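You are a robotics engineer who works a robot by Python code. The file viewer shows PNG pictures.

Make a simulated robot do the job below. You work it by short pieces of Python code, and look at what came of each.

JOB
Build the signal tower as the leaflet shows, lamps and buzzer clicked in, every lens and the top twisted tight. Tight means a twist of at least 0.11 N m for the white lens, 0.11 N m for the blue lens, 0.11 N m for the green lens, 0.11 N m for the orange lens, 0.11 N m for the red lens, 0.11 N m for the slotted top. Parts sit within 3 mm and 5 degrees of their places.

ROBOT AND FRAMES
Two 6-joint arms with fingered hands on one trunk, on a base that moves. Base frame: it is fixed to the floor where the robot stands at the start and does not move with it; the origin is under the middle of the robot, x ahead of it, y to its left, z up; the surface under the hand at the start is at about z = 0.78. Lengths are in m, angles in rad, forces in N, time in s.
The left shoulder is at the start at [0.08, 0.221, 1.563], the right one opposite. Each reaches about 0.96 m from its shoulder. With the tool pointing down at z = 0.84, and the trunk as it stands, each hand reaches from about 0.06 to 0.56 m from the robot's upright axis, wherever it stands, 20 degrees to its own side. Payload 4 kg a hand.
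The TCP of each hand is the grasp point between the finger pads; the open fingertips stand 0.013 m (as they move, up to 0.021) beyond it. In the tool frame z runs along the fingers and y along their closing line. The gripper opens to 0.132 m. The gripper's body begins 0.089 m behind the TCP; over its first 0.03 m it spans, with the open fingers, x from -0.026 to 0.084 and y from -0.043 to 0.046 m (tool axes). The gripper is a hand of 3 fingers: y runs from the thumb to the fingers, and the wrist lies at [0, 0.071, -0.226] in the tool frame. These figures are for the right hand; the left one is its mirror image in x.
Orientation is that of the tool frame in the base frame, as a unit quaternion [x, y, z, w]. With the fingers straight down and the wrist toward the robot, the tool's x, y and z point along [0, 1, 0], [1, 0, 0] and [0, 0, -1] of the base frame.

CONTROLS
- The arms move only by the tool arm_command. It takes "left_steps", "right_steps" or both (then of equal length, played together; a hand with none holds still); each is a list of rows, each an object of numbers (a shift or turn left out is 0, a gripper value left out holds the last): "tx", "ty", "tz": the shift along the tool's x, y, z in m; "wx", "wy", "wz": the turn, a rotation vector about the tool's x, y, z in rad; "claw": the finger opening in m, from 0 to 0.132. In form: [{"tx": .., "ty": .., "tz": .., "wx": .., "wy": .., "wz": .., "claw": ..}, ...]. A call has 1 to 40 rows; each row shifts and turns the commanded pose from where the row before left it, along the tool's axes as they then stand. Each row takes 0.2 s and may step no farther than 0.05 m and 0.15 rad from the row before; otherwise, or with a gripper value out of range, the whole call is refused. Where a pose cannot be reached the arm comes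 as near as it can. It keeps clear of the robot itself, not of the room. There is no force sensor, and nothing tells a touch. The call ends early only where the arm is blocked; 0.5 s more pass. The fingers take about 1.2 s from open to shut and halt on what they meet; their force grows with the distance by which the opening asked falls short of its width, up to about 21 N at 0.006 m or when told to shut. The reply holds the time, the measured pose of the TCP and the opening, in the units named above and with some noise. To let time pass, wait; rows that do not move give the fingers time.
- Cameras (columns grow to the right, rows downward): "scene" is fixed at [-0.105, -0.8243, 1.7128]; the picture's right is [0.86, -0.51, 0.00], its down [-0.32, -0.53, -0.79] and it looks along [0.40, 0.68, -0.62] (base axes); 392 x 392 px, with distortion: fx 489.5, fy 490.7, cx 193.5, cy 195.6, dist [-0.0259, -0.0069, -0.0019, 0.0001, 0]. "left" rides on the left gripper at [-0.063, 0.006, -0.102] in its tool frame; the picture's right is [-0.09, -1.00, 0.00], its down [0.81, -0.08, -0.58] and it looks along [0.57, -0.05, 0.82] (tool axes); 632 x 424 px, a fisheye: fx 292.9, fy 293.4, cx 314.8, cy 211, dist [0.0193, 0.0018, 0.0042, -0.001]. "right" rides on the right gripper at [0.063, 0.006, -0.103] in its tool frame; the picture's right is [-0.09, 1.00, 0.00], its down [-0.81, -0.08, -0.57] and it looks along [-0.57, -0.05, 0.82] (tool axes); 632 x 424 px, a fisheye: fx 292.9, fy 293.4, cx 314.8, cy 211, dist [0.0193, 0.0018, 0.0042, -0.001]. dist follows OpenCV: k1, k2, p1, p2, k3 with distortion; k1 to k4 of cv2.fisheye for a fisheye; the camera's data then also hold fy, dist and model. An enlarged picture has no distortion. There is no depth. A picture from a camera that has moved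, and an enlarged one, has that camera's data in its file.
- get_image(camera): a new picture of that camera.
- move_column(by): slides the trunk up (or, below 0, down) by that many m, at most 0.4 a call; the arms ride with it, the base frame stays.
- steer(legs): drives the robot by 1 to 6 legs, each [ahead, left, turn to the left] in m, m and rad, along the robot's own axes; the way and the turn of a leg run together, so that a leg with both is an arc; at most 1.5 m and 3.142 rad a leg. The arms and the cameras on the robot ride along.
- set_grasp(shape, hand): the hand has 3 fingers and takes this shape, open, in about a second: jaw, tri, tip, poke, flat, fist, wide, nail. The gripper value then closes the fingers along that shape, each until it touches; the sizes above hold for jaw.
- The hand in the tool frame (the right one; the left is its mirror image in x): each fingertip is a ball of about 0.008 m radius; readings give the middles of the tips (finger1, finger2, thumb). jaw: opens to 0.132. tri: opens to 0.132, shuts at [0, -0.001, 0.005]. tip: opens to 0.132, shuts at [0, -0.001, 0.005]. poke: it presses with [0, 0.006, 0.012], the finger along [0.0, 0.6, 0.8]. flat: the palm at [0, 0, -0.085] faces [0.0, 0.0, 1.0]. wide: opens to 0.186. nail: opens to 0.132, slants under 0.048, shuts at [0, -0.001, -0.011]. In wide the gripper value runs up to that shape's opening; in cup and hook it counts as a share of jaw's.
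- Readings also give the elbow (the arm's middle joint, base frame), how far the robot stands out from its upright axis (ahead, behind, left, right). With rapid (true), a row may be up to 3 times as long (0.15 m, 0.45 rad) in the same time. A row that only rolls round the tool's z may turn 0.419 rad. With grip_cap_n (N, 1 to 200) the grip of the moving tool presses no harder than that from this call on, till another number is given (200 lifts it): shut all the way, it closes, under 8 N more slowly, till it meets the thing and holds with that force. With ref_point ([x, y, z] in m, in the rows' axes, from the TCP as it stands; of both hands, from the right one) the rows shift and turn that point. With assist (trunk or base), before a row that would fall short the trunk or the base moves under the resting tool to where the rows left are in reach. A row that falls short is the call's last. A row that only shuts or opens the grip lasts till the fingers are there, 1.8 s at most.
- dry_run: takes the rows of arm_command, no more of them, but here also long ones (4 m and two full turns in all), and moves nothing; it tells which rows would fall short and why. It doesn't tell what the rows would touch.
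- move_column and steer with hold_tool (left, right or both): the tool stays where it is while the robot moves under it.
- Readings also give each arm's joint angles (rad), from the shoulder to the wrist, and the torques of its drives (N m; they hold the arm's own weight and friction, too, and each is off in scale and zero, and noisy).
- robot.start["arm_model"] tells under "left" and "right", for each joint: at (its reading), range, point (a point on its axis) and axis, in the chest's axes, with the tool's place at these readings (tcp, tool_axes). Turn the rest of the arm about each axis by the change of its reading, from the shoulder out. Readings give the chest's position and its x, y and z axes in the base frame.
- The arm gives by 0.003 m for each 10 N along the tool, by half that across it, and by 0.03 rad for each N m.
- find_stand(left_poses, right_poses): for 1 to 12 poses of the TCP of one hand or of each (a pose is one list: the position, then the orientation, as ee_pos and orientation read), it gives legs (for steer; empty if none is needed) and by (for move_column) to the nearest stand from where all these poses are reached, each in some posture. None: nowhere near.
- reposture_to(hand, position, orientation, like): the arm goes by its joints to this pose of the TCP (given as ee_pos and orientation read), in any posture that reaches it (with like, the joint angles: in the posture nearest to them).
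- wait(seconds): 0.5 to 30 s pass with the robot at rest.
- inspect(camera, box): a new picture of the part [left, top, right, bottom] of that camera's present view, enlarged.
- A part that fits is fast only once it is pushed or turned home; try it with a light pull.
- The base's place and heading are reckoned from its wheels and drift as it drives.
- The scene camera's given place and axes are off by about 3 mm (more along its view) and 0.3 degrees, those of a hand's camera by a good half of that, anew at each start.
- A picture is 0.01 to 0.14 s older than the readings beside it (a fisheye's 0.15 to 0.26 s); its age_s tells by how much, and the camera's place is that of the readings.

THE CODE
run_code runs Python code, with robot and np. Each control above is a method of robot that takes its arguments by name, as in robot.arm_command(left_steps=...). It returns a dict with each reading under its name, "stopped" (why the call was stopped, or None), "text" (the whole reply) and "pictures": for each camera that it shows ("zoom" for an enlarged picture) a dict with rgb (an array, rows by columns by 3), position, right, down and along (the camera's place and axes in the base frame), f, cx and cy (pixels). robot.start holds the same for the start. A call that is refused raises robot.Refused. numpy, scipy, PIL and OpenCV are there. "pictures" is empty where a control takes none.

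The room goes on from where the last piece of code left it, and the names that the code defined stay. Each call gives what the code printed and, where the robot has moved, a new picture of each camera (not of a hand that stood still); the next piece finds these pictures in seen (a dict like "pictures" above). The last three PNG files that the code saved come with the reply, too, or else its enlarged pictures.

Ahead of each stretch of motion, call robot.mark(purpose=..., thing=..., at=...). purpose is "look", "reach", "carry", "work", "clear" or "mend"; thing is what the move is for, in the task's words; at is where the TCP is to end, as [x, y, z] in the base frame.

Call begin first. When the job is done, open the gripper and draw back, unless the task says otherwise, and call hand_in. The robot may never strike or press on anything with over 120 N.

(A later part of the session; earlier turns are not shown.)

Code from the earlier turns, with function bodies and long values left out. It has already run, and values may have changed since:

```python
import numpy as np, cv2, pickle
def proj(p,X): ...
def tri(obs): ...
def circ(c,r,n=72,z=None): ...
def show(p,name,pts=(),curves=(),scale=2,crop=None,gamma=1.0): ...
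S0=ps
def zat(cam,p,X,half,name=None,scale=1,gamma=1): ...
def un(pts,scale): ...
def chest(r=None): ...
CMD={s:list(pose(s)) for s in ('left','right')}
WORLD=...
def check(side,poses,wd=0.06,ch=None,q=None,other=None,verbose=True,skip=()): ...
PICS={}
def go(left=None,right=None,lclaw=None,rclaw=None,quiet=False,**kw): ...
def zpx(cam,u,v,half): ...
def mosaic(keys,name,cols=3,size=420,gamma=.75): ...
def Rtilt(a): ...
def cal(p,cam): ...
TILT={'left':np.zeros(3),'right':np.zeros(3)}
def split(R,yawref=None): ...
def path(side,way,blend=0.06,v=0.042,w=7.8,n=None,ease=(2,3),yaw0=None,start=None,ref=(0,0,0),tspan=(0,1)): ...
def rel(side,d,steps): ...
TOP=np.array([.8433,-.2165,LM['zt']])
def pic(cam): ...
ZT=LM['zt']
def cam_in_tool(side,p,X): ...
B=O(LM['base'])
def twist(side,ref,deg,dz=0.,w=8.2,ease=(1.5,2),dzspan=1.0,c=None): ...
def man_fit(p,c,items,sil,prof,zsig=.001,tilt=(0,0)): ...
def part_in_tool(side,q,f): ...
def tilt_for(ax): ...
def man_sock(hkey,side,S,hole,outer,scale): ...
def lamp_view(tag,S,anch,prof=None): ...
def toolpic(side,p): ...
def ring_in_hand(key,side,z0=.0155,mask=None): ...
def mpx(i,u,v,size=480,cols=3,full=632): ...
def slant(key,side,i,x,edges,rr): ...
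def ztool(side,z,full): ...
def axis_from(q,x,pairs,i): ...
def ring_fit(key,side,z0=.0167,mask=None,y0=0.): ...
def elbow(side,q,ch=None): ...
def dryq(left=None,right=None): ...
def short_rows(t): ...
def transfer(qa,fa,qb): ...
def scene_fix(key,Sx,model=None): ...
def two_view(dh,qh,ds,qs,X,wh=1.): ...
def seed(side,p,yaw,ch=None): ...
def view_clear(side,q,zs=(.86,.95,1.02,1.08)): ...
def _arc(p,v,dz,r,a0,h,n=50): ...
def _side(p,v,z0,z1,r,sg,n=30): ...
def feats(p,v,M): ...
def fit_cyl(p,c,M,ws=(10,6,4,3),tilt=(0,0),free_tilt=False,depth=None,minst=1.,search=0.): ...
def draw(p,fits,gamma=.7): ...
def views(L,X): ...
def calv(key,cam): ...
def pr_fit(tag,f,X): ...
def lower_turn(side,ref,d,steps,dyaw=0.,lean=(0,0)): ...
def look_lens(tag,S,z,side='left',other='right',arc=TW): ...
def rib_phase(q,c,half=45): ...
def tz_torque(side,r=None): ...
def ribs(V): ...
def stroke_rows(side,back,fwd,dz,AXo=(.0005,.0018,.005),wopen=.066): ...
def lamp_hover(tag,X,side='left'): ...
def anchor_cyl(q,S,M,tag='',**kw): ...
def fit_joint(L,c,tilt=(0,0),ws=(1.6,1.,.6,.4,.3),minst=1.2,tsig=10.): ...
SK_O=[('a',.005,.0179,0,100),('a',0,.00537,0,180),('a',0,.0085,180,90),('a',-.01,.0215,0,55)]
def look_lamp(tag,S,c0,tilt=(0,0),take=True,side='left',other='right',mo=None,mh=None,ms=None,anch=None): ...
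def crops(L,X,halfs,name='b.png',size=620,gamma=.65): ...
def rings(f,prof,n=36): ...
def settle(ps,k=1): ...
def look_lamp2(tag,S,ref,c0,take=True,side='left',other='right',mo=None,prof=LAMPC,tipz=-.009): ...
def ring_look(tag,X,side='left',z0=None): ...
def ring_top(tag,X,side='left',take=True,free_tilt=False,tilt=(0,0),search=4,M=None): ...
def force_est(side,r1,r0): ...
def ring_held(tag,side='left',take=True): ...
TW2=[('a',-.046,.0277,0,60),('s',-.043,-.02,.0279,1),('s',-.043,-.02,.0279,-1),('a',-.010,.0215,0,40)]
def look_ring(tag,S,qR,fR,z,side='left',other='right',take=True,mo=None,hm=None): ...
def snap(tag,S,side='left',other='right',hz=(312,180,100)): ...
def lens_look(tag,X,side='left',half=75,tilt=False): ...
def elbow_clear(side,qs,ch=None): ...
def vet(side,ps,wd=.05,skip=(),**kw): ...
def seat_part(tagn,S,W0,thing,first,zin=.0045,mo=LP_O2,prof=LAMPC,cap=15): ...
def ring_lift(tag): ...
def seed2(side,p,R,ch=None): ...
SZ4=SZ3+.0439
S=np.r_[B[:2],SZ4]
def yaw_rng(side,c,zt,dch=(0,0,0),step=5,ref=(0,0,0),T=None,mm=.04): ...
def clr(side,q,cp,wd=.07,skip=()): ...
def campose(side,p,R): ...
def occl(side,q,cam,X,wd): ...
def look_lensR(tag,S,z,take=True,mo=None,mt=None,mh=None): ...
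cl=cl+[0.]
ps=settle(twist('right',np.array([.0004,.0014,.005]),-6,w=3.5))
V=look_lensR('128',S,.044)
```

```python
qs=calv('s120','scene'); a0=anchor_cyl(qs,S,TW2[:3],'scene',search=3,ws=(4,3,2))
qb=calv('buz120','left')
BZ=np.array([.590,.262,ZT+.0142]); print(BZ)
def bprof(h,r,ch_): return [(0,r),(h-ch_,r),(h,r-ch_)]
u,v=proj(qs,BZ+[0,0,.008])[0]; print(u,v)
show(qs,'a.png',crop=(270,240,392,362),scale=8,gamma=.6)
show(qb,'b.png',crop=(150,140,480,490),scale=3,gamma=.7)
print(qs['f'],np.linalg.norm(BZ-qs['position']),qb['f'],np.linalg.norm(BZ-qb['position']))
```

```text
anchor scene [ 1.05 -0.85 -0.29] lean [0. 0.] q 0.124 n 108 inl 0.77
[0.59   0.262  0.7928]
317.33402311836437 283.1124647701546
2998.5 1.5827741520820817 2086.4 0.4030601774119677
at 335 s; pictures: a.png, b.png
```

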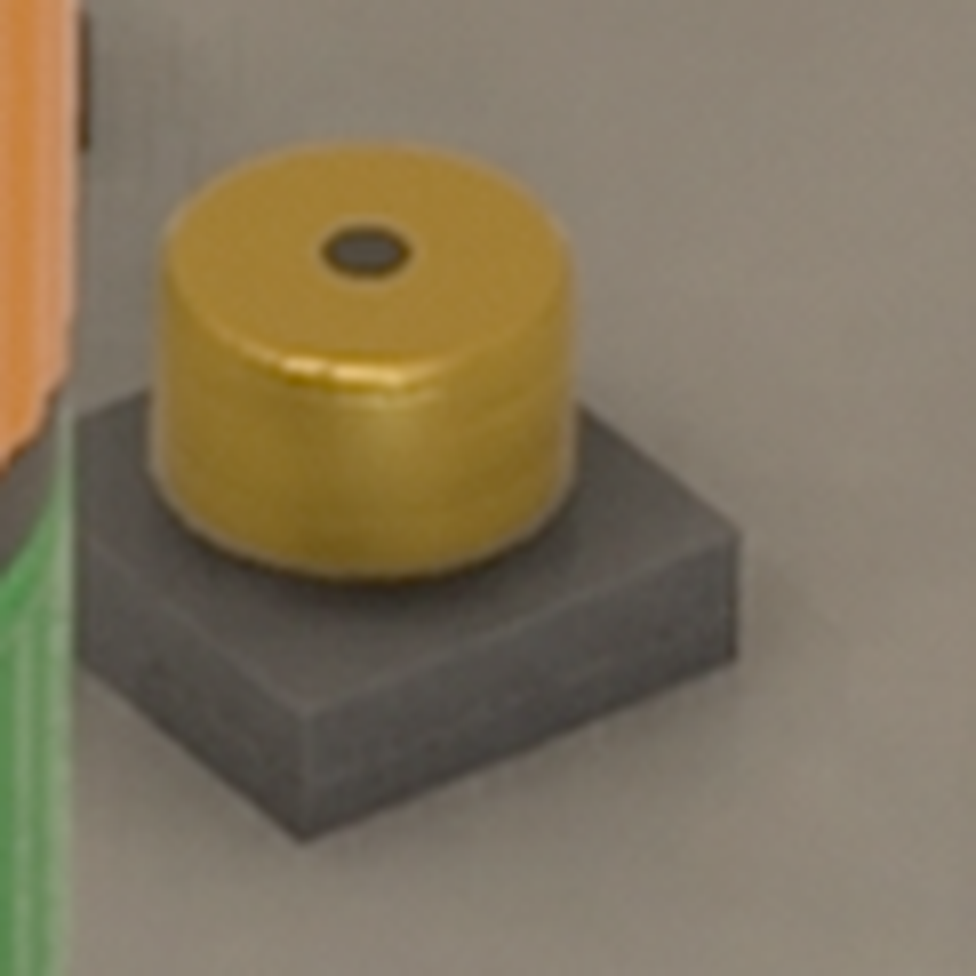

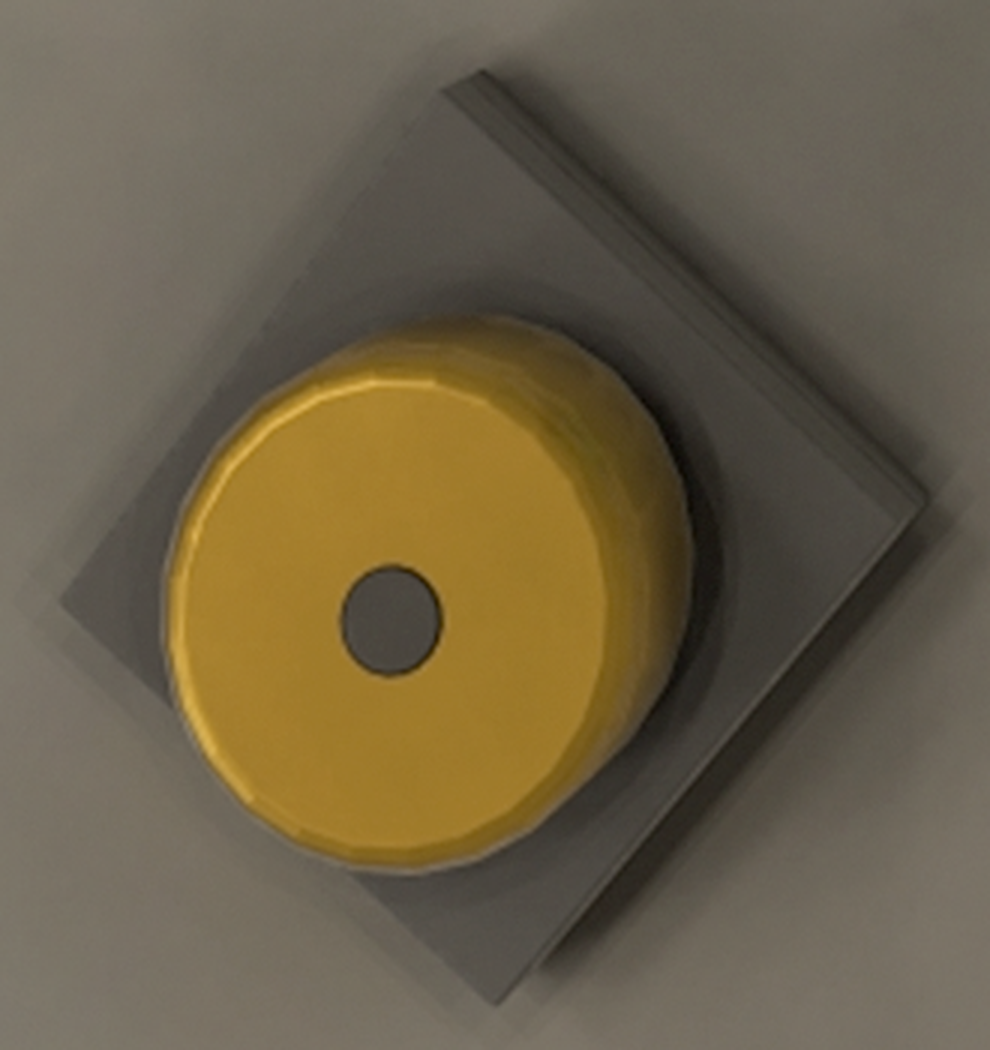

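```python
us=un([[366,251]],8)[0]+[270,240]; ub=un([[392,621]],3)[0]+[150,140]
qs0=calv('s120','scene')
BT,res=tri([(qs0,us),(qb,ub)]); print('buzzer top',BT,res,BT[2]-ZT)
print('holder corner',tri([(qs0,un([[737,533]],8)[0]+[270,240]),(qb,un([[497,1003]],3)[0]+[150,140])]))
# top geometry
qt0=calv('top120','right'); qt1=calv('top121','right'); qtl=calv('topl120','left')
for h in (.024,.026,.028,.030,.032):
    M=[('a',h,.0277,0,180),('a',0.0003,.0277,0,55)]
    out=[]
    for q_ in (qt0,qt1,qtl):
        f_=fit_cyl(q_,np.r_[TOP[:2],ZT],M,search=5,depth=.005,minst=.4); out.append((((f_['c']-np.r_[TOP[:2],ZT])*1000).round(1).tolist(),round(f_['q'],3),round(f_['inl'],2)))
    print(h,out)
```

```text
buzzer top [0.59   0.2613 0.8086] [np.float64(0.0002034776139952777), np.float64(0.0002034776139952355)] 0.030036942325702087
holder corner (array([0.6088, 0.2448, 0.7889]), [np.float64(0.000257315482350679), np.float64(0.0002573154823508286)])
0.024 [([-2.0, 0.7, 5.0], 0.109, 0.87), ([-0.5, 2.4, 3.7], 0.116, 0.76), ([-8.5, 17.1, 11.1], 0.088, 0.91)]
0.026 [([-3.4, -0.5, 1.0], 0.065, 1.06), ([-2.2, 0.7, 0.1], 0.083, 1.08), ([-1.9, 0.3, -1.2], 0.078, 1.19)]
0.028 [([-4.2, -1.5, -2.5], 0.104, 0.77), ([-3.7, -0.8, -3.4], 0.095, 0.78), ([4.9, -16.8, -13.7], 0.09, 0.9)]
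0.03 [([-3.5, -0.6, -3.2], 0.058, 0.96), ([-2.4, 0.5, -4.1], 0.071, 0.81), ([-2.3, 1.3, -4.5], 0.011, 0.71)]
0.032 [([-4.3, -1.4, -2.1], 0.139, 0.71), ([-3.2, 0.1, -1.7], 0.127, 0.72), ([0.2, -4.8, -4.9], 0.089, 0.83)]
at 335 s; pictures: none, as the robot has not moved
```

```python
TOP=np.array([.8405,-.2164,ZT]); SZ5=SZ4+.0439; S4=S.copy(); S=np.r_[B[:2],SZ5]; WORLD['tower'][2]=SZ5+.005
WORLD['cyl']['top']=(TOP[0],TOP[1],ZT+.026,.028); WORLD['cyl']['buz']=(BT[0],BT[1],BT[2],.014)
ch=chest()
for z in (.81,.85): print(z,yaw_rng('left',BT,z))
for P_ in ((.70,-.05,1.15),(.72,-.06,1.15),(.74,-.07,1.15)): print(P_,yaw_rng('right',P_,P_[2]))
TILT['right']=np.radians([-.7,0,0]); P,R=CMD['right']; y0,_=split(R,-95)
pr_=[(P,R)]*2+path('right',[(P[0],P[1],P[2]+.062,y0+1),(.57,.03,1.125,-102),(.71,-.055,1.15,-112)],blend=[.022,.06],v=.04,ease=(2,4))
TILT['left']=np.radians([-.3,0,0]); REFB=np.array([0,.0018,0])
Ab=BT+np.array([-.003,.001,-.001])
pl=path('left',[(.598,.270,.95,-160),(Ab[0],Ab[1],Ab[2]+.07,-165),(Ab[0],Ab[1],Ab[2]+.036,-165)],blend=[.05,.02],v=.034,ease=(3,4),ref=REFB,tspan=(0,.8),n=len(pr_))
print(len(pl),len(pr_)); print(vet('right',pr_,wd=.066,skip=('tower',))); print(vet('left',pl,wd=.044))
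print([ (p*1000).round().tolist() for p,_ in pr_])
pe=pl[-1]; print(vet('left',pl+[(pe[0]-[0,0,.035],pe[1])],wd=.044,skip=('buz',)))
cam=campose('right',*pr_[-1]); print(proj(cam,[S+[0,0,z] for z in (-.03,0,.02,.04,.05)]).round())
```

```text
0.81 (-14, '6#######################################################################6', [(-189, 161)])
0.85 (-14, '6############################555555555555555############################6', [(-189, -54), (26, 161)])
(0.7, -0.05, 1.15) (12, '666###########555555555555555555555555555555555555555555555###########666', [(-153, -103), (127, 177)])
(0.72, -0.06, 1.15) (10, '666###########555555555555555555555555555555555555555555555###########666', [(-155, -105), (125, 175)])
(0.74, -0.07, 1.15) (8, '666###########555555555555555555555555555555555555555555555###########666', [(-157, -107), (123, 173)])
15 15
right: n=15 ikerr 0.0000 margin 0.058 (3, 6) maxdq 0.19 qend [-0.02 -0.01  2.27  0.66 -1.88  2.3 ] {}
   elbow (0.087, 8) dry True 
True
left: n=15 ikerr 0.0000 margin 0.254 (5, 0) maxdq 0.10 qend [-0.44 -0.47  1.72 -0.62 -0.79 -2.09] {'arm': (0.04, 'wrist', 14), 'buz': (0.024, 'finger', 14)}
   elbow (0.061, 4) dry True 
True
[[439.0, 112.0, 1018.0], [439.0, 112.0, 1018.0], [439.0, 112.0, 1028.0], [439.0, 112.0, 1057.0], [456.0, 102.0, 1086.0], [487.0, 82.0, 1097.0], [518.0, 63.0, 1107.0], [549.0, 43.0, 1117.0], [581.0, 24.0, 1126.0], [613.0, 4.0, 1133.0], [645.0, -16.0, 1138.0], [674.0, -33.0, 1144.0], [694.0, -45.0, 1147.0], [706.0, -53.0, 1149.0], [710.0, -55.0, 1150.0]]
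left: n=16 ikerr 0.0000 margin 0.254 (5, 0) maxdq 0.14 qend [-0.44 -0.43  1.59 -0.68 -0.71 -2.01] {'arm': (0.037, 'wrist', 15), 'bar1': (0.048, 'finger', 15)}
   elbow (0.061, 4) dry True 
True
[[298. 325.]
 [297. 342.]
 [297. 354.]
 [297. 367.]
 [297. 374.]]
at 335 s; pictures: scene
```

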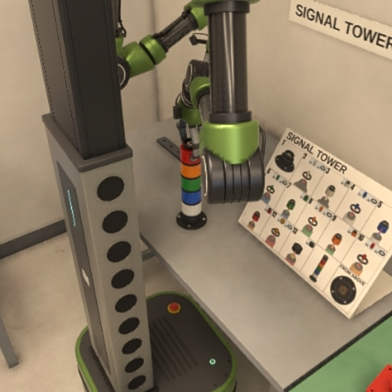

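```python
P,R=CMD['right']
pr_=[(P,R)]*2+path('right',[(P[0],P[1],P[2]+.056,y0+1),(.57,.03,1.112,-101),(.71,-.055,1.15,-113)],blend=[.02,.06],v=.04,ease=(2,4))
assert vet('right',pr_,wd=.066,skip=('tower',)); qsr=check('right',pr_,verbose=False); check('left',pl,wd=.044,other=qsr)
n=max(len(pl),len(pr_))+1
robot.mark(purpose='reach',thing='buzzer',at=list(map(float,pl[-1][0])))
r=go(left=settle(pl),right=settle(pr_),lclaw=[.044]*(len(pl)+1),rclaw=[.066]*(len(pr_)+1))
BZM=[('a',0,.0030,0,180),('a',-.0166,.014,0,60),('s',-.015,-.002,.014,1),('s',-.015,-.002,.014,-1),('a',-.0006,.0137,180,60)]
p=pic('left'); PICS['h129']=zat('left',p,BT+[0,0,-.006],48); q=cal(PICS['h129'],'left')
f=fit_cyl(q,BT,BZM,search=5,ws=(12,8,5,4),depth=.003); pr_fit('buzzer',f,BT); a=cam_in_tool('left',q,f['c']); print('in tool',(a*1000).round(1))
PICS['s129']=zat('scene',S0,S,32); PICS['o129']=zat('right',pic('right'),S,36)
mosaic([draw(q,[f]),'s129','o129'],'a.png',cols=3,size=632)
```

```text
right: n=15 ikerr 0.0000 margin 0.084 (3, 6) maxdq 0.19 qend [-0.02 -0.01  2.27  0.65 -1.87  2.31] {}
   elbow (0.086, 8) dry True 
left: n=15 ikerr 0.0000 margin 0.254 (5, 0) maxdq 0.10 qend [-0.44 -0.47  1.72 -0.62 -0.79 -2.09] {'buz': (0.024, 'finger', 14)}
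t 338.7 stopped None chest [0.2852, 0.102, 1.5632] base [0.2822, 0.1037, 0.003]
 left: p [0.5922 0.2614 0.8462] yaw -164.9 tilt [-0.25  0.05] w 0.0421 | meas-cmd mm [ 3.5 -1.3  2.6] rot deg [ 0.13 -0.04  0.11]
    tips [[-0.0116, 0.0295, 0.0051], [0.0115, 0.03, 0.007], [-0.0002, -0.031, 0.0034]] q [-0.457 -0.469  1.733 -0.627 -0.812 -2.084] tq [ 0.85  0.13  8.37 -0.57  0.2   0.14]
 right: p [ 0.7091 -0.0564  1.1498] yaw -113.1 tilt [-0.2  -0.43] w 0.065 | meas-cmd mm [-0.9 -1.4 -0.2] rot deg [ 0.22 -0.07 -0.07]
    tips [[0.0123, 0.0397, 0.0049], [-0.0125, 0.0404, 0.0048], [-0.0001, -0.0426, 0.0037]] q [ 0.    -0.016  2.276  0.663 -1.876  2.3  ] tq [ 0.66  6.85  7.71  0.39  0.25 -0.14]
  buzzer [-1.04 -1.87 -1.42] lean [0. 0.] q 0.066 n 196 inl 0.96
in tool [ 0.6  2.9 39.3]
at 339 s; pictures: scene, right, left, a.png
```

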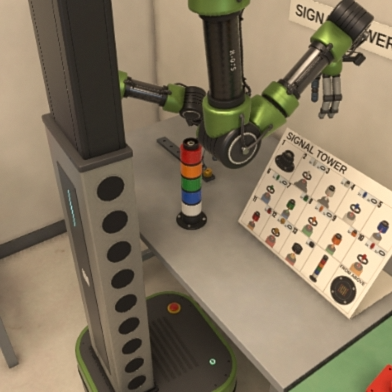

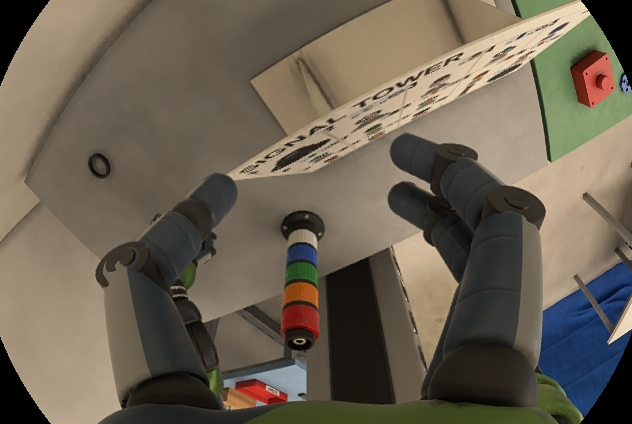

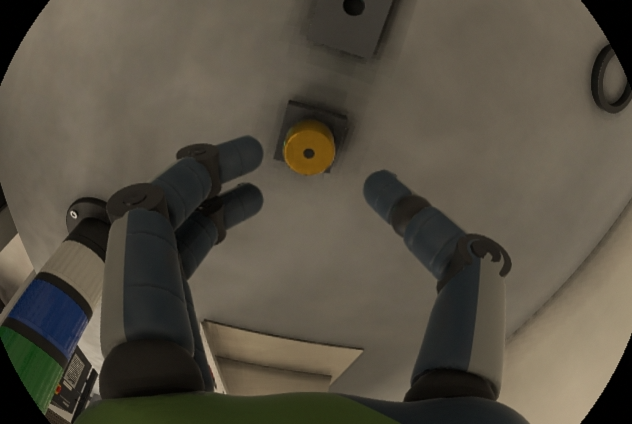

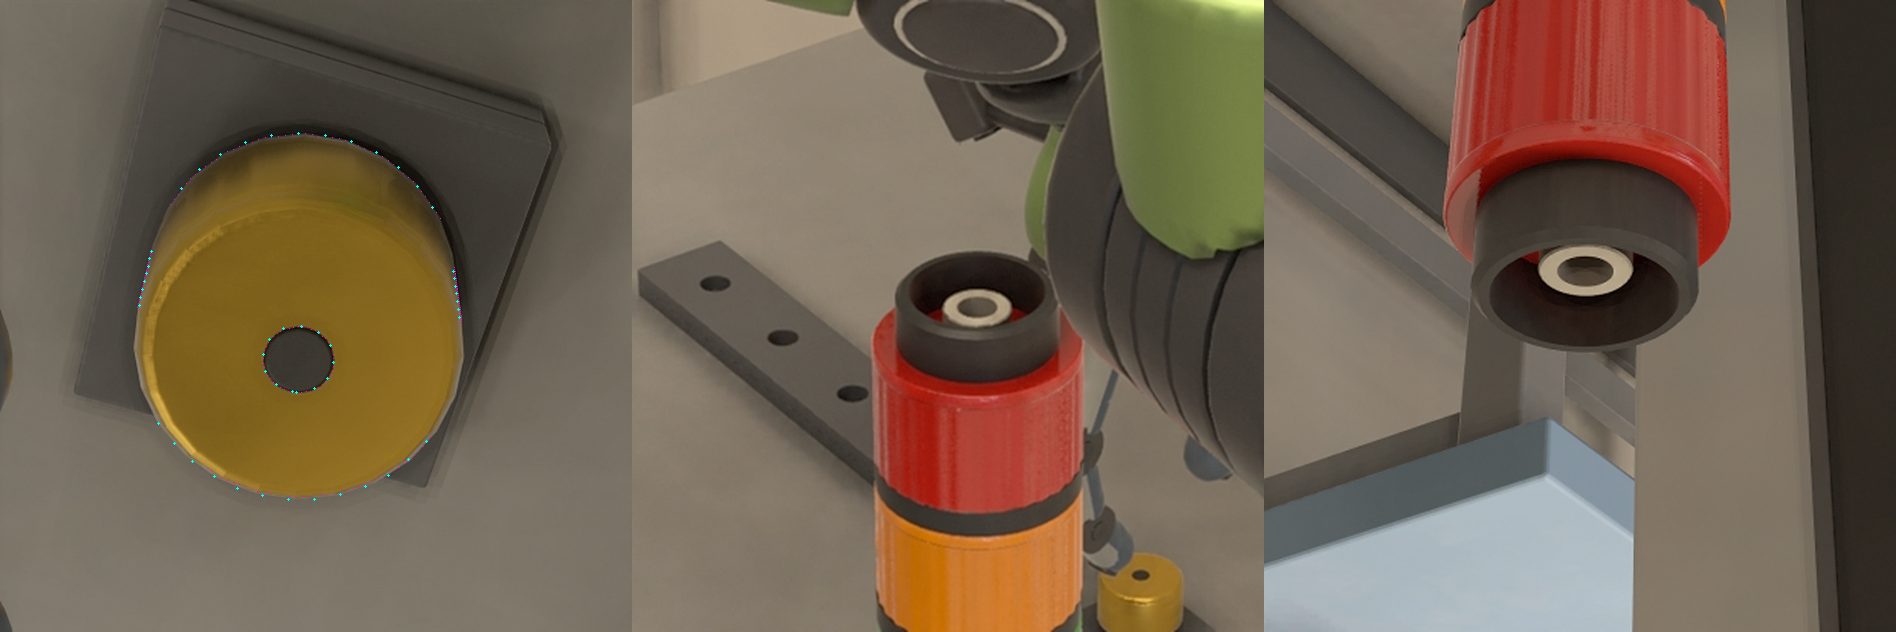

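```python
a2=np.array([.0002,.0029,.0383]); d=CMD['left'][1]@(a2-[0,.0018,.0008])
ps=settle(rel('left',d,[(.5,.5,.18),(1,1,.5),(1,1,.8),(1,1,.95),(1,1,1)]))
robot.mark(purpose='reach',thing='buzzer',at=list(map(float,ps[-1][0])))
r=go(left=ps)
def buz_hand(tag,X,take=True,tilt=False,M=None,depth=.005):
    if take: PICS['h'+tag]=zpx('left',310,180,56)
    q=cal(PICS['h'+tag],'left'); f=fit_cyl(q,X,M or BZM,search=4,ws=(12,8,5,4),depth=depth,free_tilt=tilt); pr_fit('buzzer',f,X); a,ax=part_in_tool('left',q,f); print('  in tool',(a*1000).round(1),np.degrees(ax[:2]).round(1)); return q,f,a,ax
q,f,a,ax=buz_hand('130',BT)
PICS['s130']=zat('scene',S0,BT,20); mosaic([draw(q,[f]),'s130'],'a.png',cols=2,size=800)
```

```text
t 340.1 stopped None chest [0.2842, 0.1023, 1.5632] base [0.2822, 0.1037, 0.003]
 left: p [0.5916 0.2607 0.8084] yaw -164.9 tilt [-0.41  0.03] w 0.0421 | meas-cmd mm [ 4.1 -1.5  2.3] rot deg [0.11 0.12 0.11]
    tips [[-0.0116, 0.0295, 0.0051], [0.0115, 0.03, 0.007], [-0.0002, -0.031, 0.0034]] q [-0.464 -0.424  1.585 -0.695 -0.733 -1.984] tq [ 1.53  0.18  8.35 -0.43  0.18  0.17]
  buzzer [-0.33 -1.97 -3.31] lean [0. 0.] q 0.089 n 210 inl 1.12
  in tool [0.  1.4 2.8] [-0.1  0.3]
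at 340 s; pictures: scene, left, a.png
```

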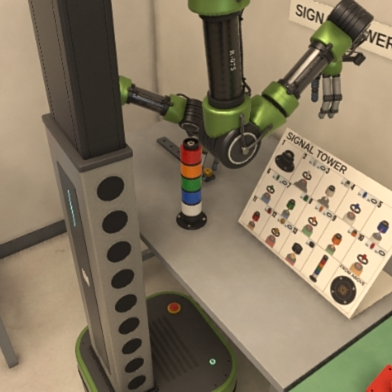

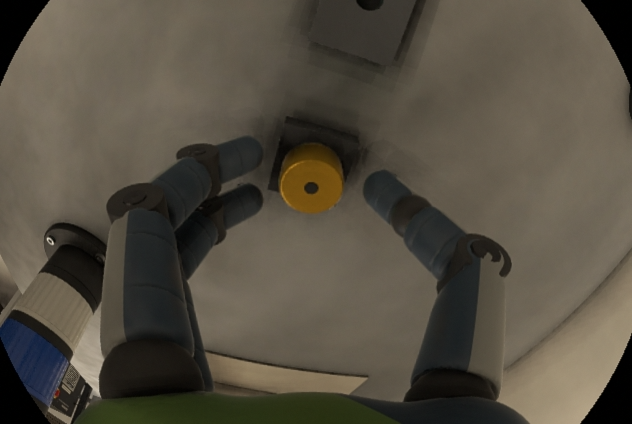

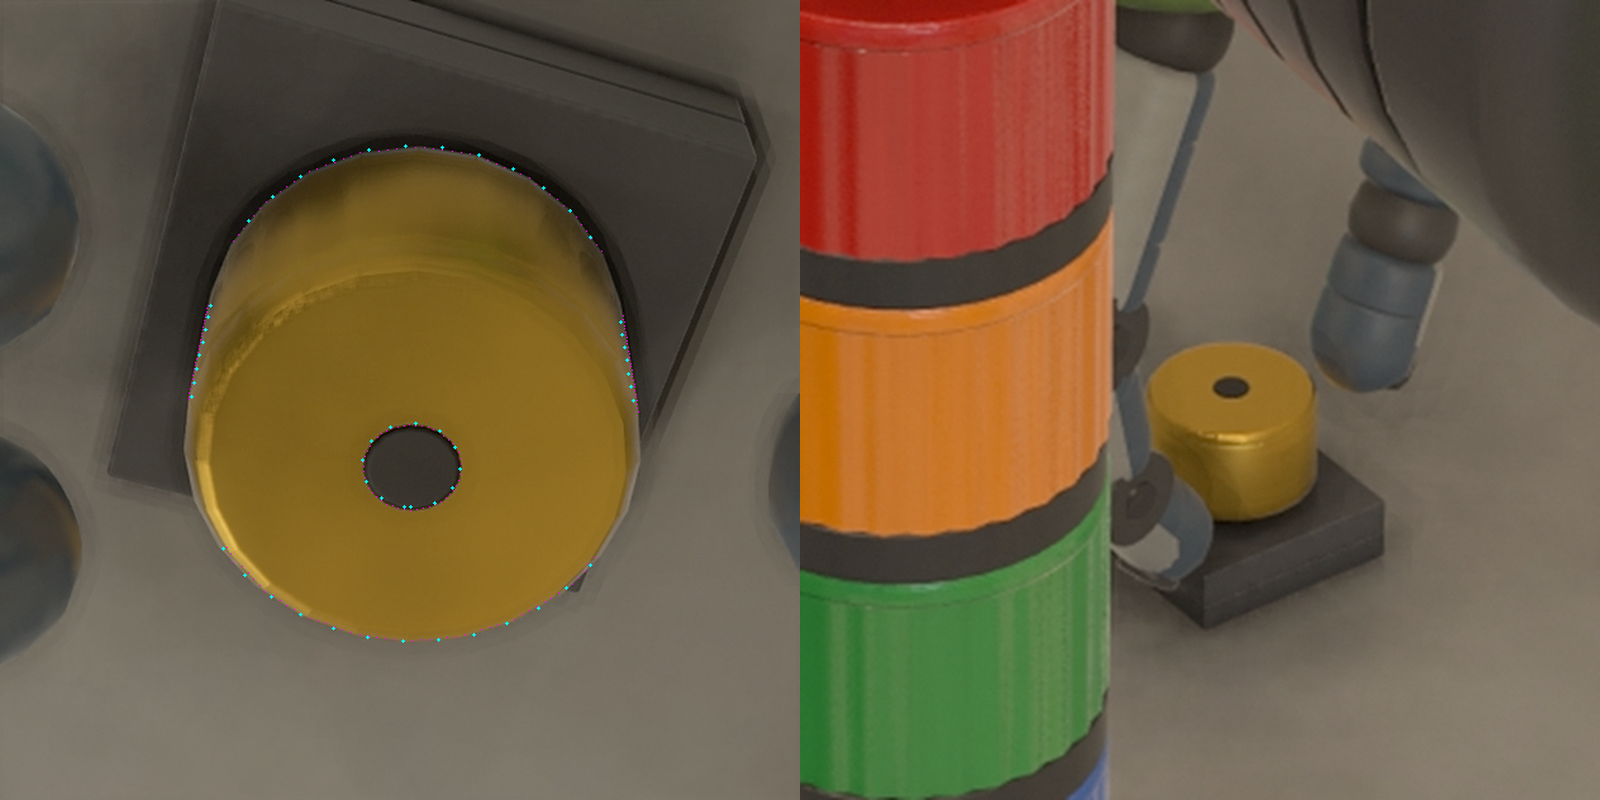

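```python
def fit_scale(q_,X,feat='sides'):
    best=None
    for r_ in np.arange(.0135,.01421,.0001):
        M=[('a',0,.0030,0,180),('s',-.014,-.002,r_,1),('s',-.014,-.002,r_,-1),('a',-.001,r_,130,35),('a',-.001,r_,-130,35)]
        f_=fit_cyl(q_,X,M,search=2,ws=(6,4,3),depth=.02,minst=.6); print(round(r_*1000,2),((f_['c']-X)*1000).round(1),round(f_['q'],3),f_['n'],(cam_in_tool('left',q_,f_['c'])*1000).round(1))
fit_scale(qb,BT); print(); fit_scale(cal(PICS['h129'],'left'),BT+[-.001,-.002,-.001]); print(); fit_scale(q,f['c'])
```

```text
13.5 [ 0.5 -0.7 -1.7] 0.068 169 [ 13.4 -48.2 274.5]
13.6 [ 0.4 -1.4 -4.4] 0.064 166 [ 13.9 -48.6 277.3]
13.7 [0.5 1.4 3.7] 0.062 179 [ 11.7 -47.5 269. ]
13.8 [  0.1  -3.  -10. ] 0.066 167 [ 15.1 -49.5 282.9]
13.9 [ 0.1 -0.2 -0.3] 0.031 156 [ 12.8 -47.7 273.2]
14.0 [-0.  -1.  -2.9] 0.023 152 [ 13.3 -48.1 275.9]
14.1 [-0.2 -1.7 -5.5] 0.019 147 [ 13.9 -48.5 278.5]
14.2 [-0.3 -2.4 -8.1] 0.023 146 [ 14.4 -48.8 281.1]

13.5 [-0.3  1.7  2.5] 0.04 177 [-1.   2.7 36.4]
13.6 [-0.1  1.2  1.3] 0.038 174 [-0.5  2.7 37.6]
13.7 [-0.6  1.9  2.7] 0.016 163 [-1.3  3.  36.2]
13.8 [-0.4  1.4  1.7] 0.025 163 [-0.8  2.9 37.2]
13.9 [-0.3  1.   0.7] 0.023 167 [-0.3  2.9 38.2]
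14.0 [-0.2  0.6 -0.3] 0.019 169 [ 0.1  2.9 39.3]
14.1 [-0.   0.1 -1.4] 0.023 166 [ 0.5  2.9 40.3]
14.2 [ 0.1 -0.3 -2.4] 0.026 165 [ 1.   2.9 41.3]

13.5 [-0.   0.2  0.6] 0.047 177 [-0.2  1.4  2.2]
13.6 [ 0.1 -0.2 -0. ] 0.048 179 [0.2 1.3 2.8]
13.7 [-0.5  1.1  1.8] 0.065 165 [-1.2  1.6  0.9]
13.8 [-0.5  1.   1.5] 0.044 148 [-1.1  1.6  1.2]
13.9 [-0.3  0.6  0.8] 0.046 149 [-0.7  1.5  1.9]
14.0 [-0.3  0.8  0.8] 0.014 164 [-0.8  1.4  2. ]
14.1 [-0.1  0.3  0. ] 0.014 163 [-0.4  1.4  2.7]
14.2 [ 0.  -0.1 -0.7] 0.014 164 [0.1 1.4 3.5]
at 340 s; pictures: none, as the robot has not moved
```

```python
d=CMD['left'][1]@np.array([-.0007,0,.0008]); ps=settle(rel('left',d,[1,1]))
robot.mark(purpose='reach',thing='buzzer',at=list(map(float,ps[-1][0])))
r=go(left=ps,lclaw=[.036,0.,0.],grip_cap_n=10)
BZM=[('a',0,.0030,0,180),('a',-.0166,.0139,0,55),('a',-.001,.0139,180,50),('a',0,.0128,0,70)]
q,f,a,ax=buz_hand('131',f['c'],tilt=True)
PICS['s131']=zat('scene',S0,BT,20); mosaic([draw(q,[f]),'s131'],'a.png',cols=2,size=800)
```

```text
t 342.0 stopped None chest [0.2843, 0.1023, 1.5632] base [0.2822, 0.1037, 0.003]
 left: p [0.5917 0.2612 0.8079] yaw -164.9 tilt [-0.41  0.03] w 0.0224 | meas-cmd mm [ 4.4 -1.7  2.6] rot deg [0.11 0.12 0.11]
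    tips [[-0.0111, 0.0181, 0.0057], [0.0122, 0.0192, 0.0048], [0.0003, -0.0184, 0.0031]] q [-0.459 -0.424  1.581 -0.695 -0.728 -1.986] tq [ 1.02  0.49  8.96 -0.45  0.14  0.16]
  buzzer [-2.37  0.59  2.38] lean [-3.7 -0.8] q 0.058 n 192 inl 1.08
  in tool [ 0.8  3.4 -0.9] [-0.3  3.9]
at 342 s; pictures: scene, left, a.png
```

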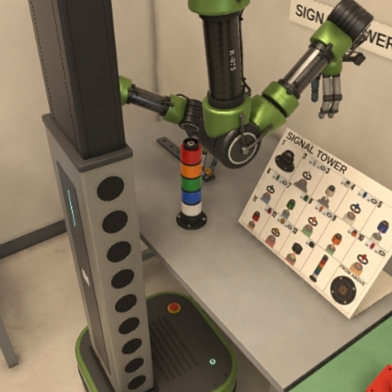

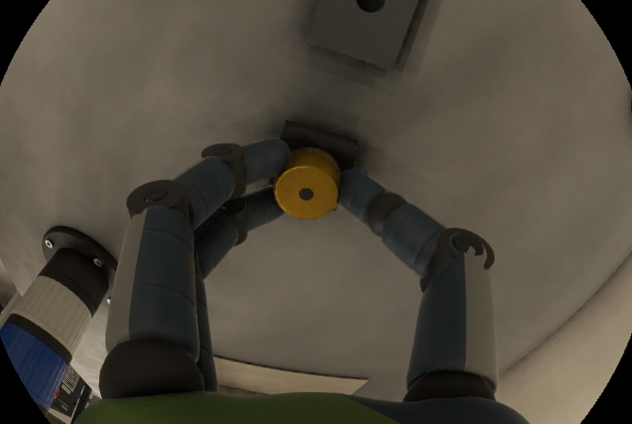

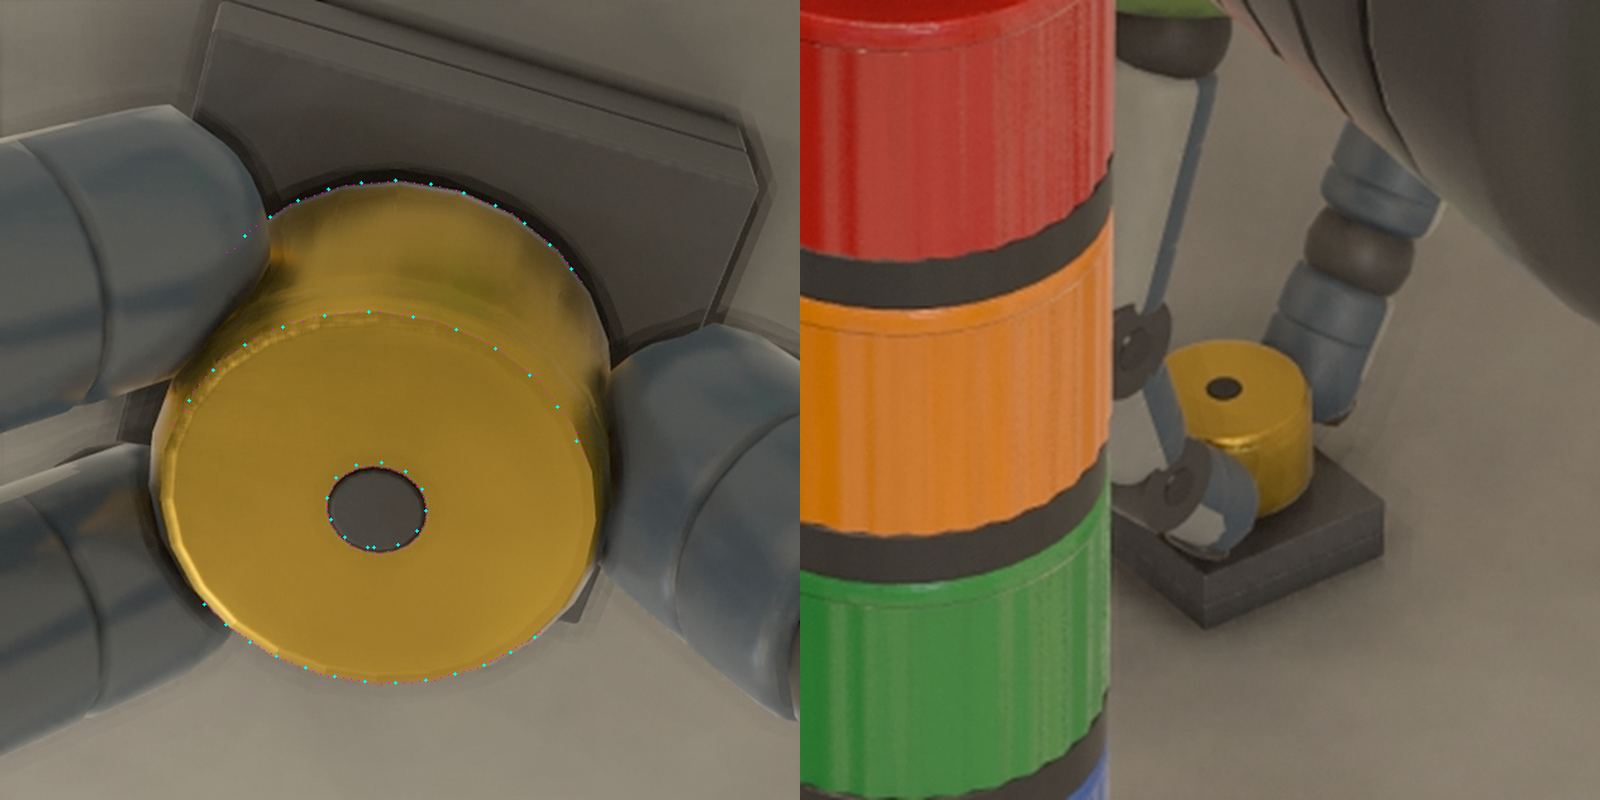

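```python
aB,axB=a.copy(),ax.copy(); qB,fB=q,f
REFB=a-ax*.0166; TILT['left']=tilt_for(ax)+np.radians([-.2,0,0]); print(REFB,np.degrees(TILT['left']))
P,R=CMD['left']; c=P+R@REFB; A=S+np.array([-.003,.0015,-.0015]); up=R@ax
for yw in (-180,-184,-188):
    way=[(c[0]+up[0]*.02,c[1]+up[1]*.02,c[2]+.03,-165),(.575,.25,.93,-168),(.515,.19,S[2]+.032,yw+3),(A[0],A[1],A[2]+.032,yw),(A[0],A[1],A[2]+.022,yw)]
    lift=[(P+up*k,R) for k in (.003,.009)]
    ps=settle(lift+path('left',way,blend=[.01,.06,.05,.008],v=.034,ease=(1.5,5),ref=REFB,start=lift[-1],tspan=(.1,.6)))
    print(vet('left',ps,wd=.025,skip=('buz',)))
for p_,R_ in ps: print(((p_+R_@REFB-S)*1000).round(0),end=' ')
```

```text
[0.0009 0.0023 0.0157] [-4.1223 -0.2947  0.    ]
left: n=19 ikerr 0.0000 margin 0.079 (3, 12) maxdq 0.17 qend [-1.46 -0.43  2.4  -0.65 -1.84 -1.9 ] {'bar1': (0.043, 'finger', 0), 'tower': (0.015, 'finger', 18)}
   elbow (0.089, 0) dry True 
True
left: n=19 ikerr 0.0000 margin 0.073 (3, 12) maxdq 0.17 qend [-1.46 -0.44  2.41 -0.63 -1.79 -1.95] {'bar1': (0.043, 'finger', 0), 'tower': (0.015, 'finger', 18)}
   elbow (0.089, 0) dry True 
True
left: n=19 ikerr 0.0000 margin 0.068 (3, 12) maxdq 0.17 qend [-1.45 -0.45  2.41 -0.61 -1.75 -2.  ] {'bar1': (0.043, 'finger', 0), 'tower': (0.015, 'finger', 18)}
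   elbow (0.089, 0) dry True 
True
[ 147.  151. -246.] [ 147.  151. -241.] [ 146.  151. -230.] [ 144.  148. -198.] [ 142.  145. -167.] [ 138.  141. -136.] [ 132.  134. -106.] [123. 125. -77.] [112. 114. -50.] [100. 102. -22.] [88. 90.  4.] [71. 73. 23.] [49. 52. 31.] [28. 32. 31.] [12. 16. 31.] [ 1.  5. 30.] [-3.  2. 24.] [-3.  2. 20.] [-3.  2. 20.]
at 342 s; pictures: scene
```

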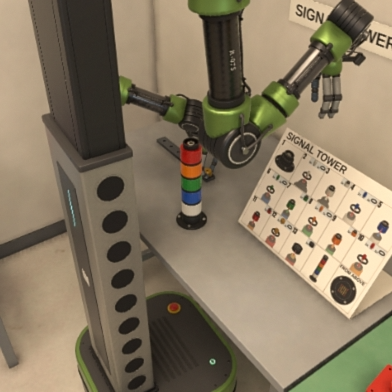

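```python
yw=-180
way=[(c[0]+up[0]*.02,c[1]+up[1]*.02,c[2]+.03,-165),(.575,.25,.93,-168),(.515,.19,S[2]+.032,yw+3),(A[0],A[1],A[2]+.032,yw),(A[0],A[1],A[2]+.0215,yw)]
ps=settle(lift+path('left',way,blend=[.01,.06,.05,.008],v=.034,ease=(1.5,5),ref=REFB,start=lift[-1],tspan=(.1,.6)))
assert vet('left',ps,wd=.025,skip=('buz',))
robot.mark(purpose='carry',thing='buzzer',at=list(map(float,ps[-1][0])))
r=go(left=ps,grip_cap_n=10); WORLD['cyl']['buz']=(BT[0],BT[1],.789,.028)
def take3(tag,dz=.012):
    PICS['h'+tag]=zpx('left',310,170,72); PICS['s'+tag]=zat('scene',S0,S+[0,0,dz],28); pf=pic('right'); PICS['o'+tag]=zat('right',pf,S+[0,0,dz],36)
take3('132'); mosaic(['h132','s132','o132'],'a.png',cols=3,size=632)
```

```text
left: n=19 ikerr 0.0000 margin 0.079 (3, 12) maxdq 0.17 qend [-1.46 -0.43  2.4  -0.65 -1.83 -1.9 ] {'bar1': (0.043, 'finger', 0), 'tower': (0.014, 'finger', 17)}
   elbow (0.089, 0) dry True 
t 346.1 stopped None chest [0.2843, 0.1022, 1.5632] base [0.2822, 0.1037, 0.003]
 left: p [0.4425 0.1115 1.0777] yaw -179.7 tilt [-4.05  0.32] w 0.0223 | meas-cmd mm [ 4.2 -1.5  3.1] rot deg [ 0.04 -0.07  0.24]
    tips [[-0.0111, 0.0181, 0.0057], [0.0122, 0.0192, 0.0048], [0.0003, -0.0184, 0.0031]] q [-1.459 -0.408  2.395 -0.656 -1.852 -1.908] tq [ 1.43  0.64  9.21 -0.5   0.21  0.12]
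at 346 s; pictures: scene, left, a.png
```

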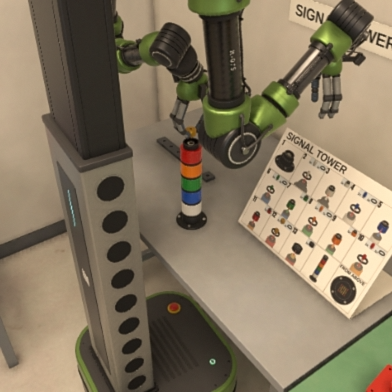

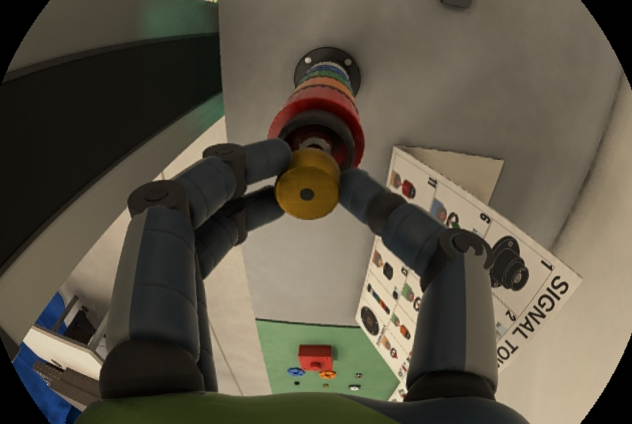

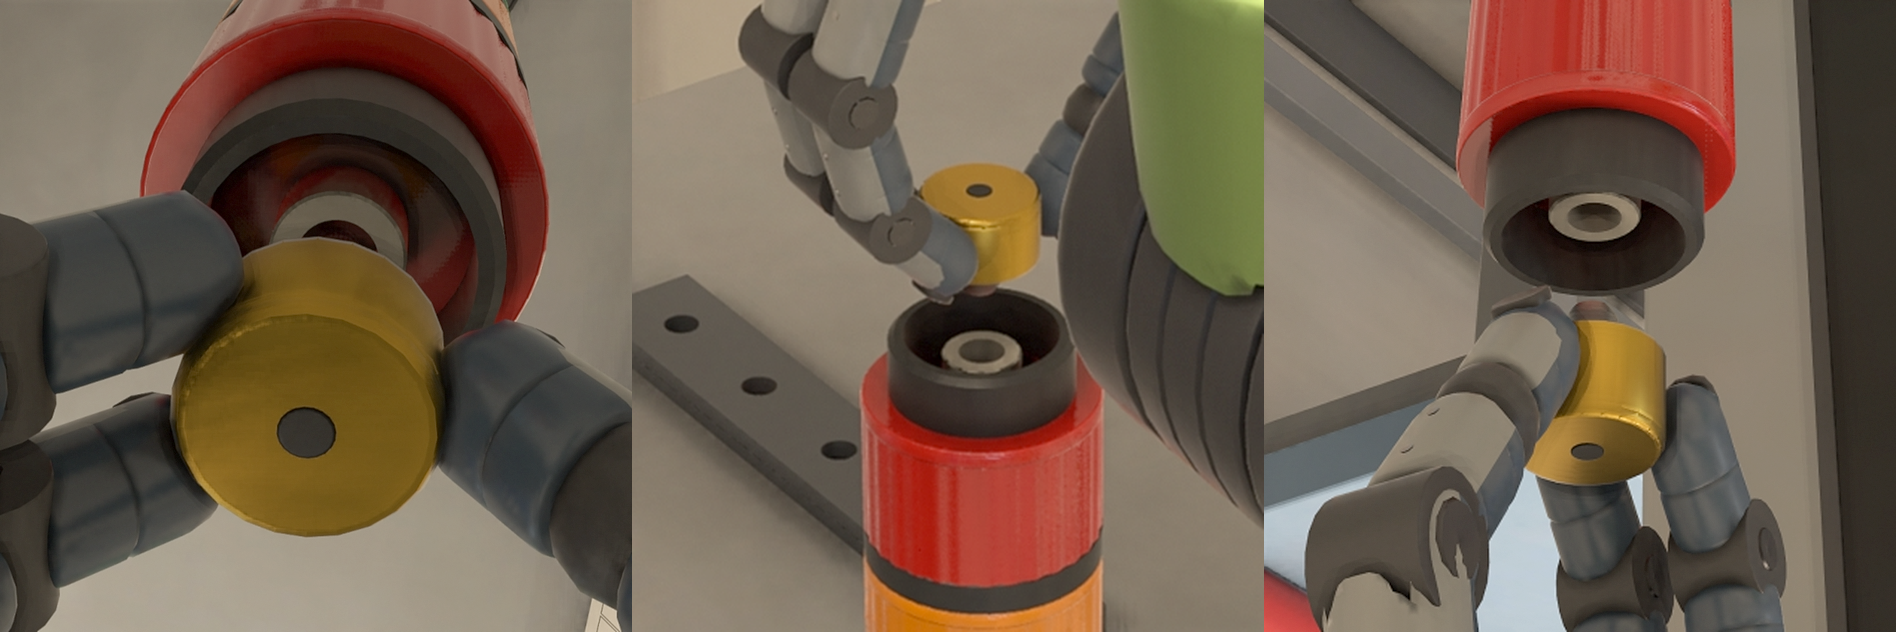

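```python
H=.0166
BH=[('a',H,.003,0,180),('a',.0003,.0139,5,45),('a',H-.001,.0139,180,50),('a',H,.0128,0,60)]
BS=[('a',H,.003,0,180),('a',H-.0002,.013,170,55),('a',.0003,.0139,40,35),('s',.002,.014,.0139,1)]
BO=[('a',H,.003,0,180),('a',H-.0002,.013,185,55),('a',.0003,.0139,-35,35),('s',.002,.014,.0139,-1)]
PINB=[('a',-.0082,.005,0,55)]
SKB_H=[('a',.005,.0179,20,55),('a',-.01,.0215,10,45),('a',0,.0085,20,55),('a',0,.00537,15,50)]
def look_buz(tag,c0,tilt=(0,0),ah=SKB_H,aS=SK_O,aO=SK_O,bs=BS,bo=BO,bh=BH,pin=True,half=(.024,.03,.03)):
    qh=calv('h'+tag,'left'); qs=calv('s'+tag,'scene'); qo=calv('o'+tag,'right')
    anchor_cyl(qh,S,ah,'hand',search=5,ws=(12,8,5,4)); anchor_cyl(qs,S,aS,'scene',search=3,ws=(4,3,2)); anchor_cyl(qo,S,aO,'other',search=4)
    fh=fit_cyl(qh,c0,bh,search=4,tilt=tilt,ws=(12,8,5,4)); fs=fit_cyl(qs,c0,bs,search=4,tilt=tilt,ws=(4,3,2)); fo=fit_cyl(qo,c0,bo,search=4,tilt=tilt,ws=(6,4,3))
    for n_,f_ in (('h',fh),('s',fs),('o',fo)): pr_fit(n_,f_,S)
    c1=S+views([(fo['c']-S,qo,1),(fs['c']-S,qs,.6),(fh['c']-S,qh,.6)],c0)
    P_=PINB if pin else []
    F=fit_joint([(qh,bh,.7),(qs,bs+P_,.8),(qo,bo+P_,1)],c1,tilt,ws=(1.,.6,.4,.3)); f=F[0]; pr_fit('joint',f,S)
    tip=f['c']+Rtilt(f['tilt'])@[0,0,-.009]; print('  tip',((tip-S)*1000).round(2),'in tool',[(x*k).round(1) for x,k in zip(part_in_tool('left',qh,f),(1000,57.3))])
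    cv=rings(f,[(H,.003),(H,.0128),(0,.0139),(-.0082,.005)],30)+[np.vstack([circ(S,.00537,24),circ(S+[0,0,.005],.0179,40)])]
    crops([(qh,cv),(qs,cv),(qo,cv)],(f['c']+S)/2+[0,0,.006],half)
    return dict(f=f,tip=tip,qh=qh,qs=qs,qo=qo,ref=cam_in_tool('left',qh,tip))
W0=look_buz('132',S+[0,0,.022])
```

```text
anchor hand [ 2.16  1.72 -0.85] lean [0. 0.] q 0.027 n 182 inl 0.91
  anchor scene [ 1.11 -0.61  0.06] lean [0. 0.] q 0.076 n 195 inl 0.92
  anchor other [-0.13 -1.58 -1.28] lean [0. 0.] q 0.059 n 195 inl 0.91
  h [-0.07 -1.69 22.86] lean [0. 0.] q 0.158 n 160 inl 0.58
  s [ 0.53  1.31 24.34] lean [0. 0.] q 0.132 n 144 inl 0.71
  o [-1.83  0.78 25.92] lean [0. 0.] q 0.201 n 179 inl 0.88
views mm [-0.39 -0.13 26.23] miss [0.48, 0.75, 0.44]
  joint [-0.62 -0.02 26.6 ] lean [1.4 0.2] q 0.076 n 137 inl 0.88
  tip [-0.84 -0.06 17.61] in tool [array([ 0.1,  2.4, 13.5]), array([ -0.8,   2.5, -57.2])]
crop (116, 120, 528, 532) 1.505
crop (134, 90, 296, 252) 3.827
crop (187, 176, 467, 456) 2.214
at 346 s; pictures: b.png
```

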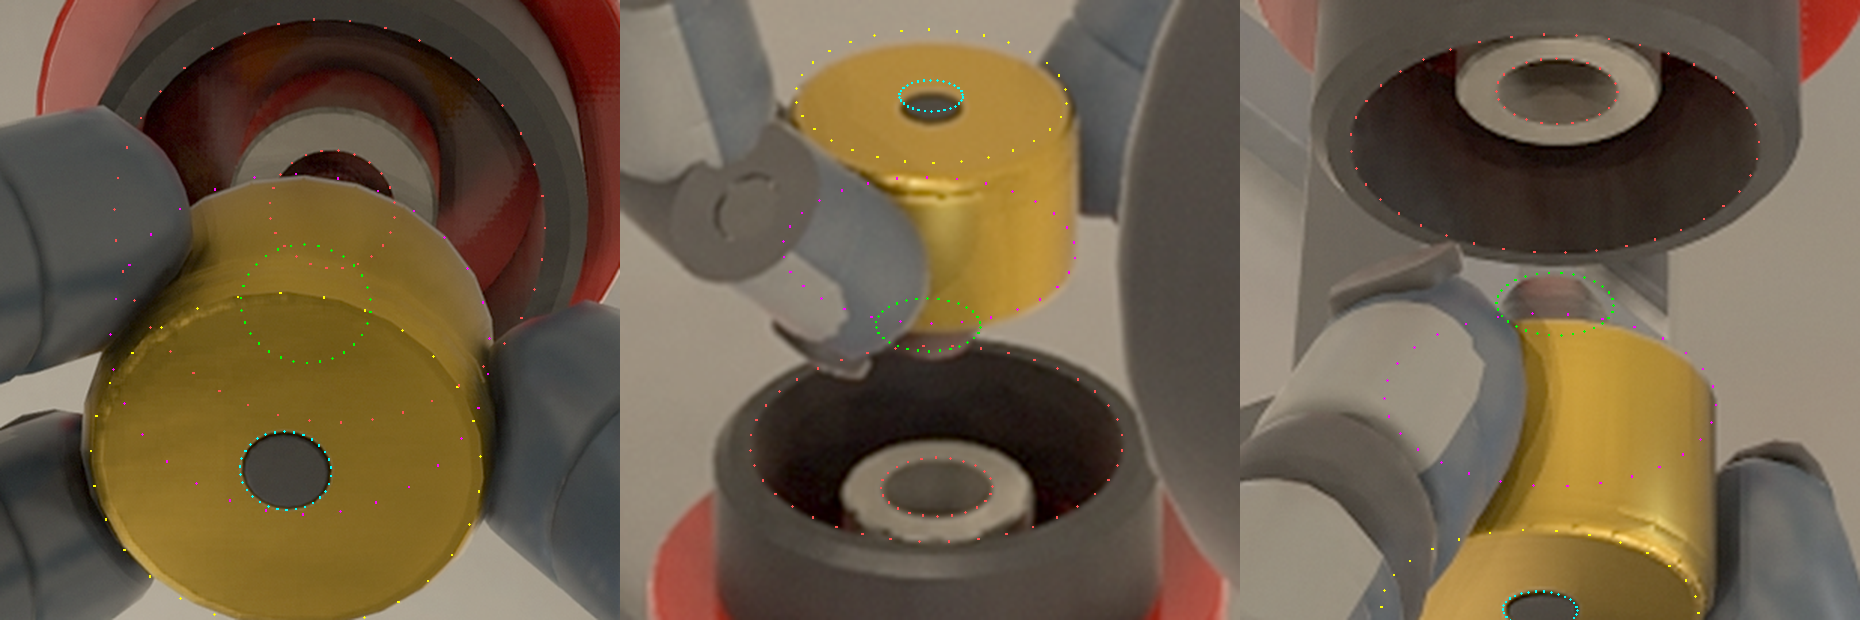

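```python
qh,qs,qo=W0['qh'],W0['qs'],W0['qo']
def part3(Ms,Mo,c0,Mh=None,se=2.5,name=''):
    fs=fit_cyl(qs,c0,Ms,search=se,ws=(3,2,2)); fo=fit_cyl(qo,c0,Mo,search=se,ws=(5,3,3)); L=[(fs['c']-S,qs,1),(fo['c']-S,qo,1)]; fh=None
    if Mh: fh=fit_cyl(qh,c0,Mh,search=se,ws=(10,6,4)); L.append((fh['c']-S,qh,1))
    print(name,'q',round(fs['q'],3),round(fo['q'],3),end=' '); return views(L,c0),fs,fo,fh
D1=part3([('a',0,.003,0,180)],[('a',0,.003,0,180)],S+[-.0005,0,.0418],[('a',0,.003,0,180)],name='dot')
D2=part3([('a',-.0002,.013,160,50),('s',-.013,-.002,.0139,1)],[('a',-.0002,.013,185,50),('s',-.013,-.002,.0139,-1)],S+[-.0005,0,.0415],name='top')
D3=part3([('a',.0003,.0139,40,35),('s',.002,.014,.0139,1)],[('a',.0003,.0139,-35,40),('s',.002,.014,.0139,-1)],S+[-.0005,0,.026],[('a',.0003,.0139,5,45)],name='bottom')
show(qo,'a.png',crop=(230,230,430,500),scale=4,gamma=.6); show(qs,'b.png',crop=(150,90,280,250),scale=6,gamma=.6)
mosaic([draw(qs,[D1[1],D2[1],D3[1]]),draw(qo,[D1[2],D2[2],D3[2]])],'c.png',cols=2,size=900)
```

```text
dot q 0.074 0.099 views mm [-0.43 -0.16 42.64] miss [0.5, 0.48, 0.23]
top q 0.012 0.053 views mm [-0.72 -0.31 42.68] miss [0.71, 0.71]
bottom q 0.079 0.056 views mm [-0.74  0.02 26.35] miss [0.52, 0.44, 0.44]
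at 346 s; pictures: a.png, b.png, c.png
```

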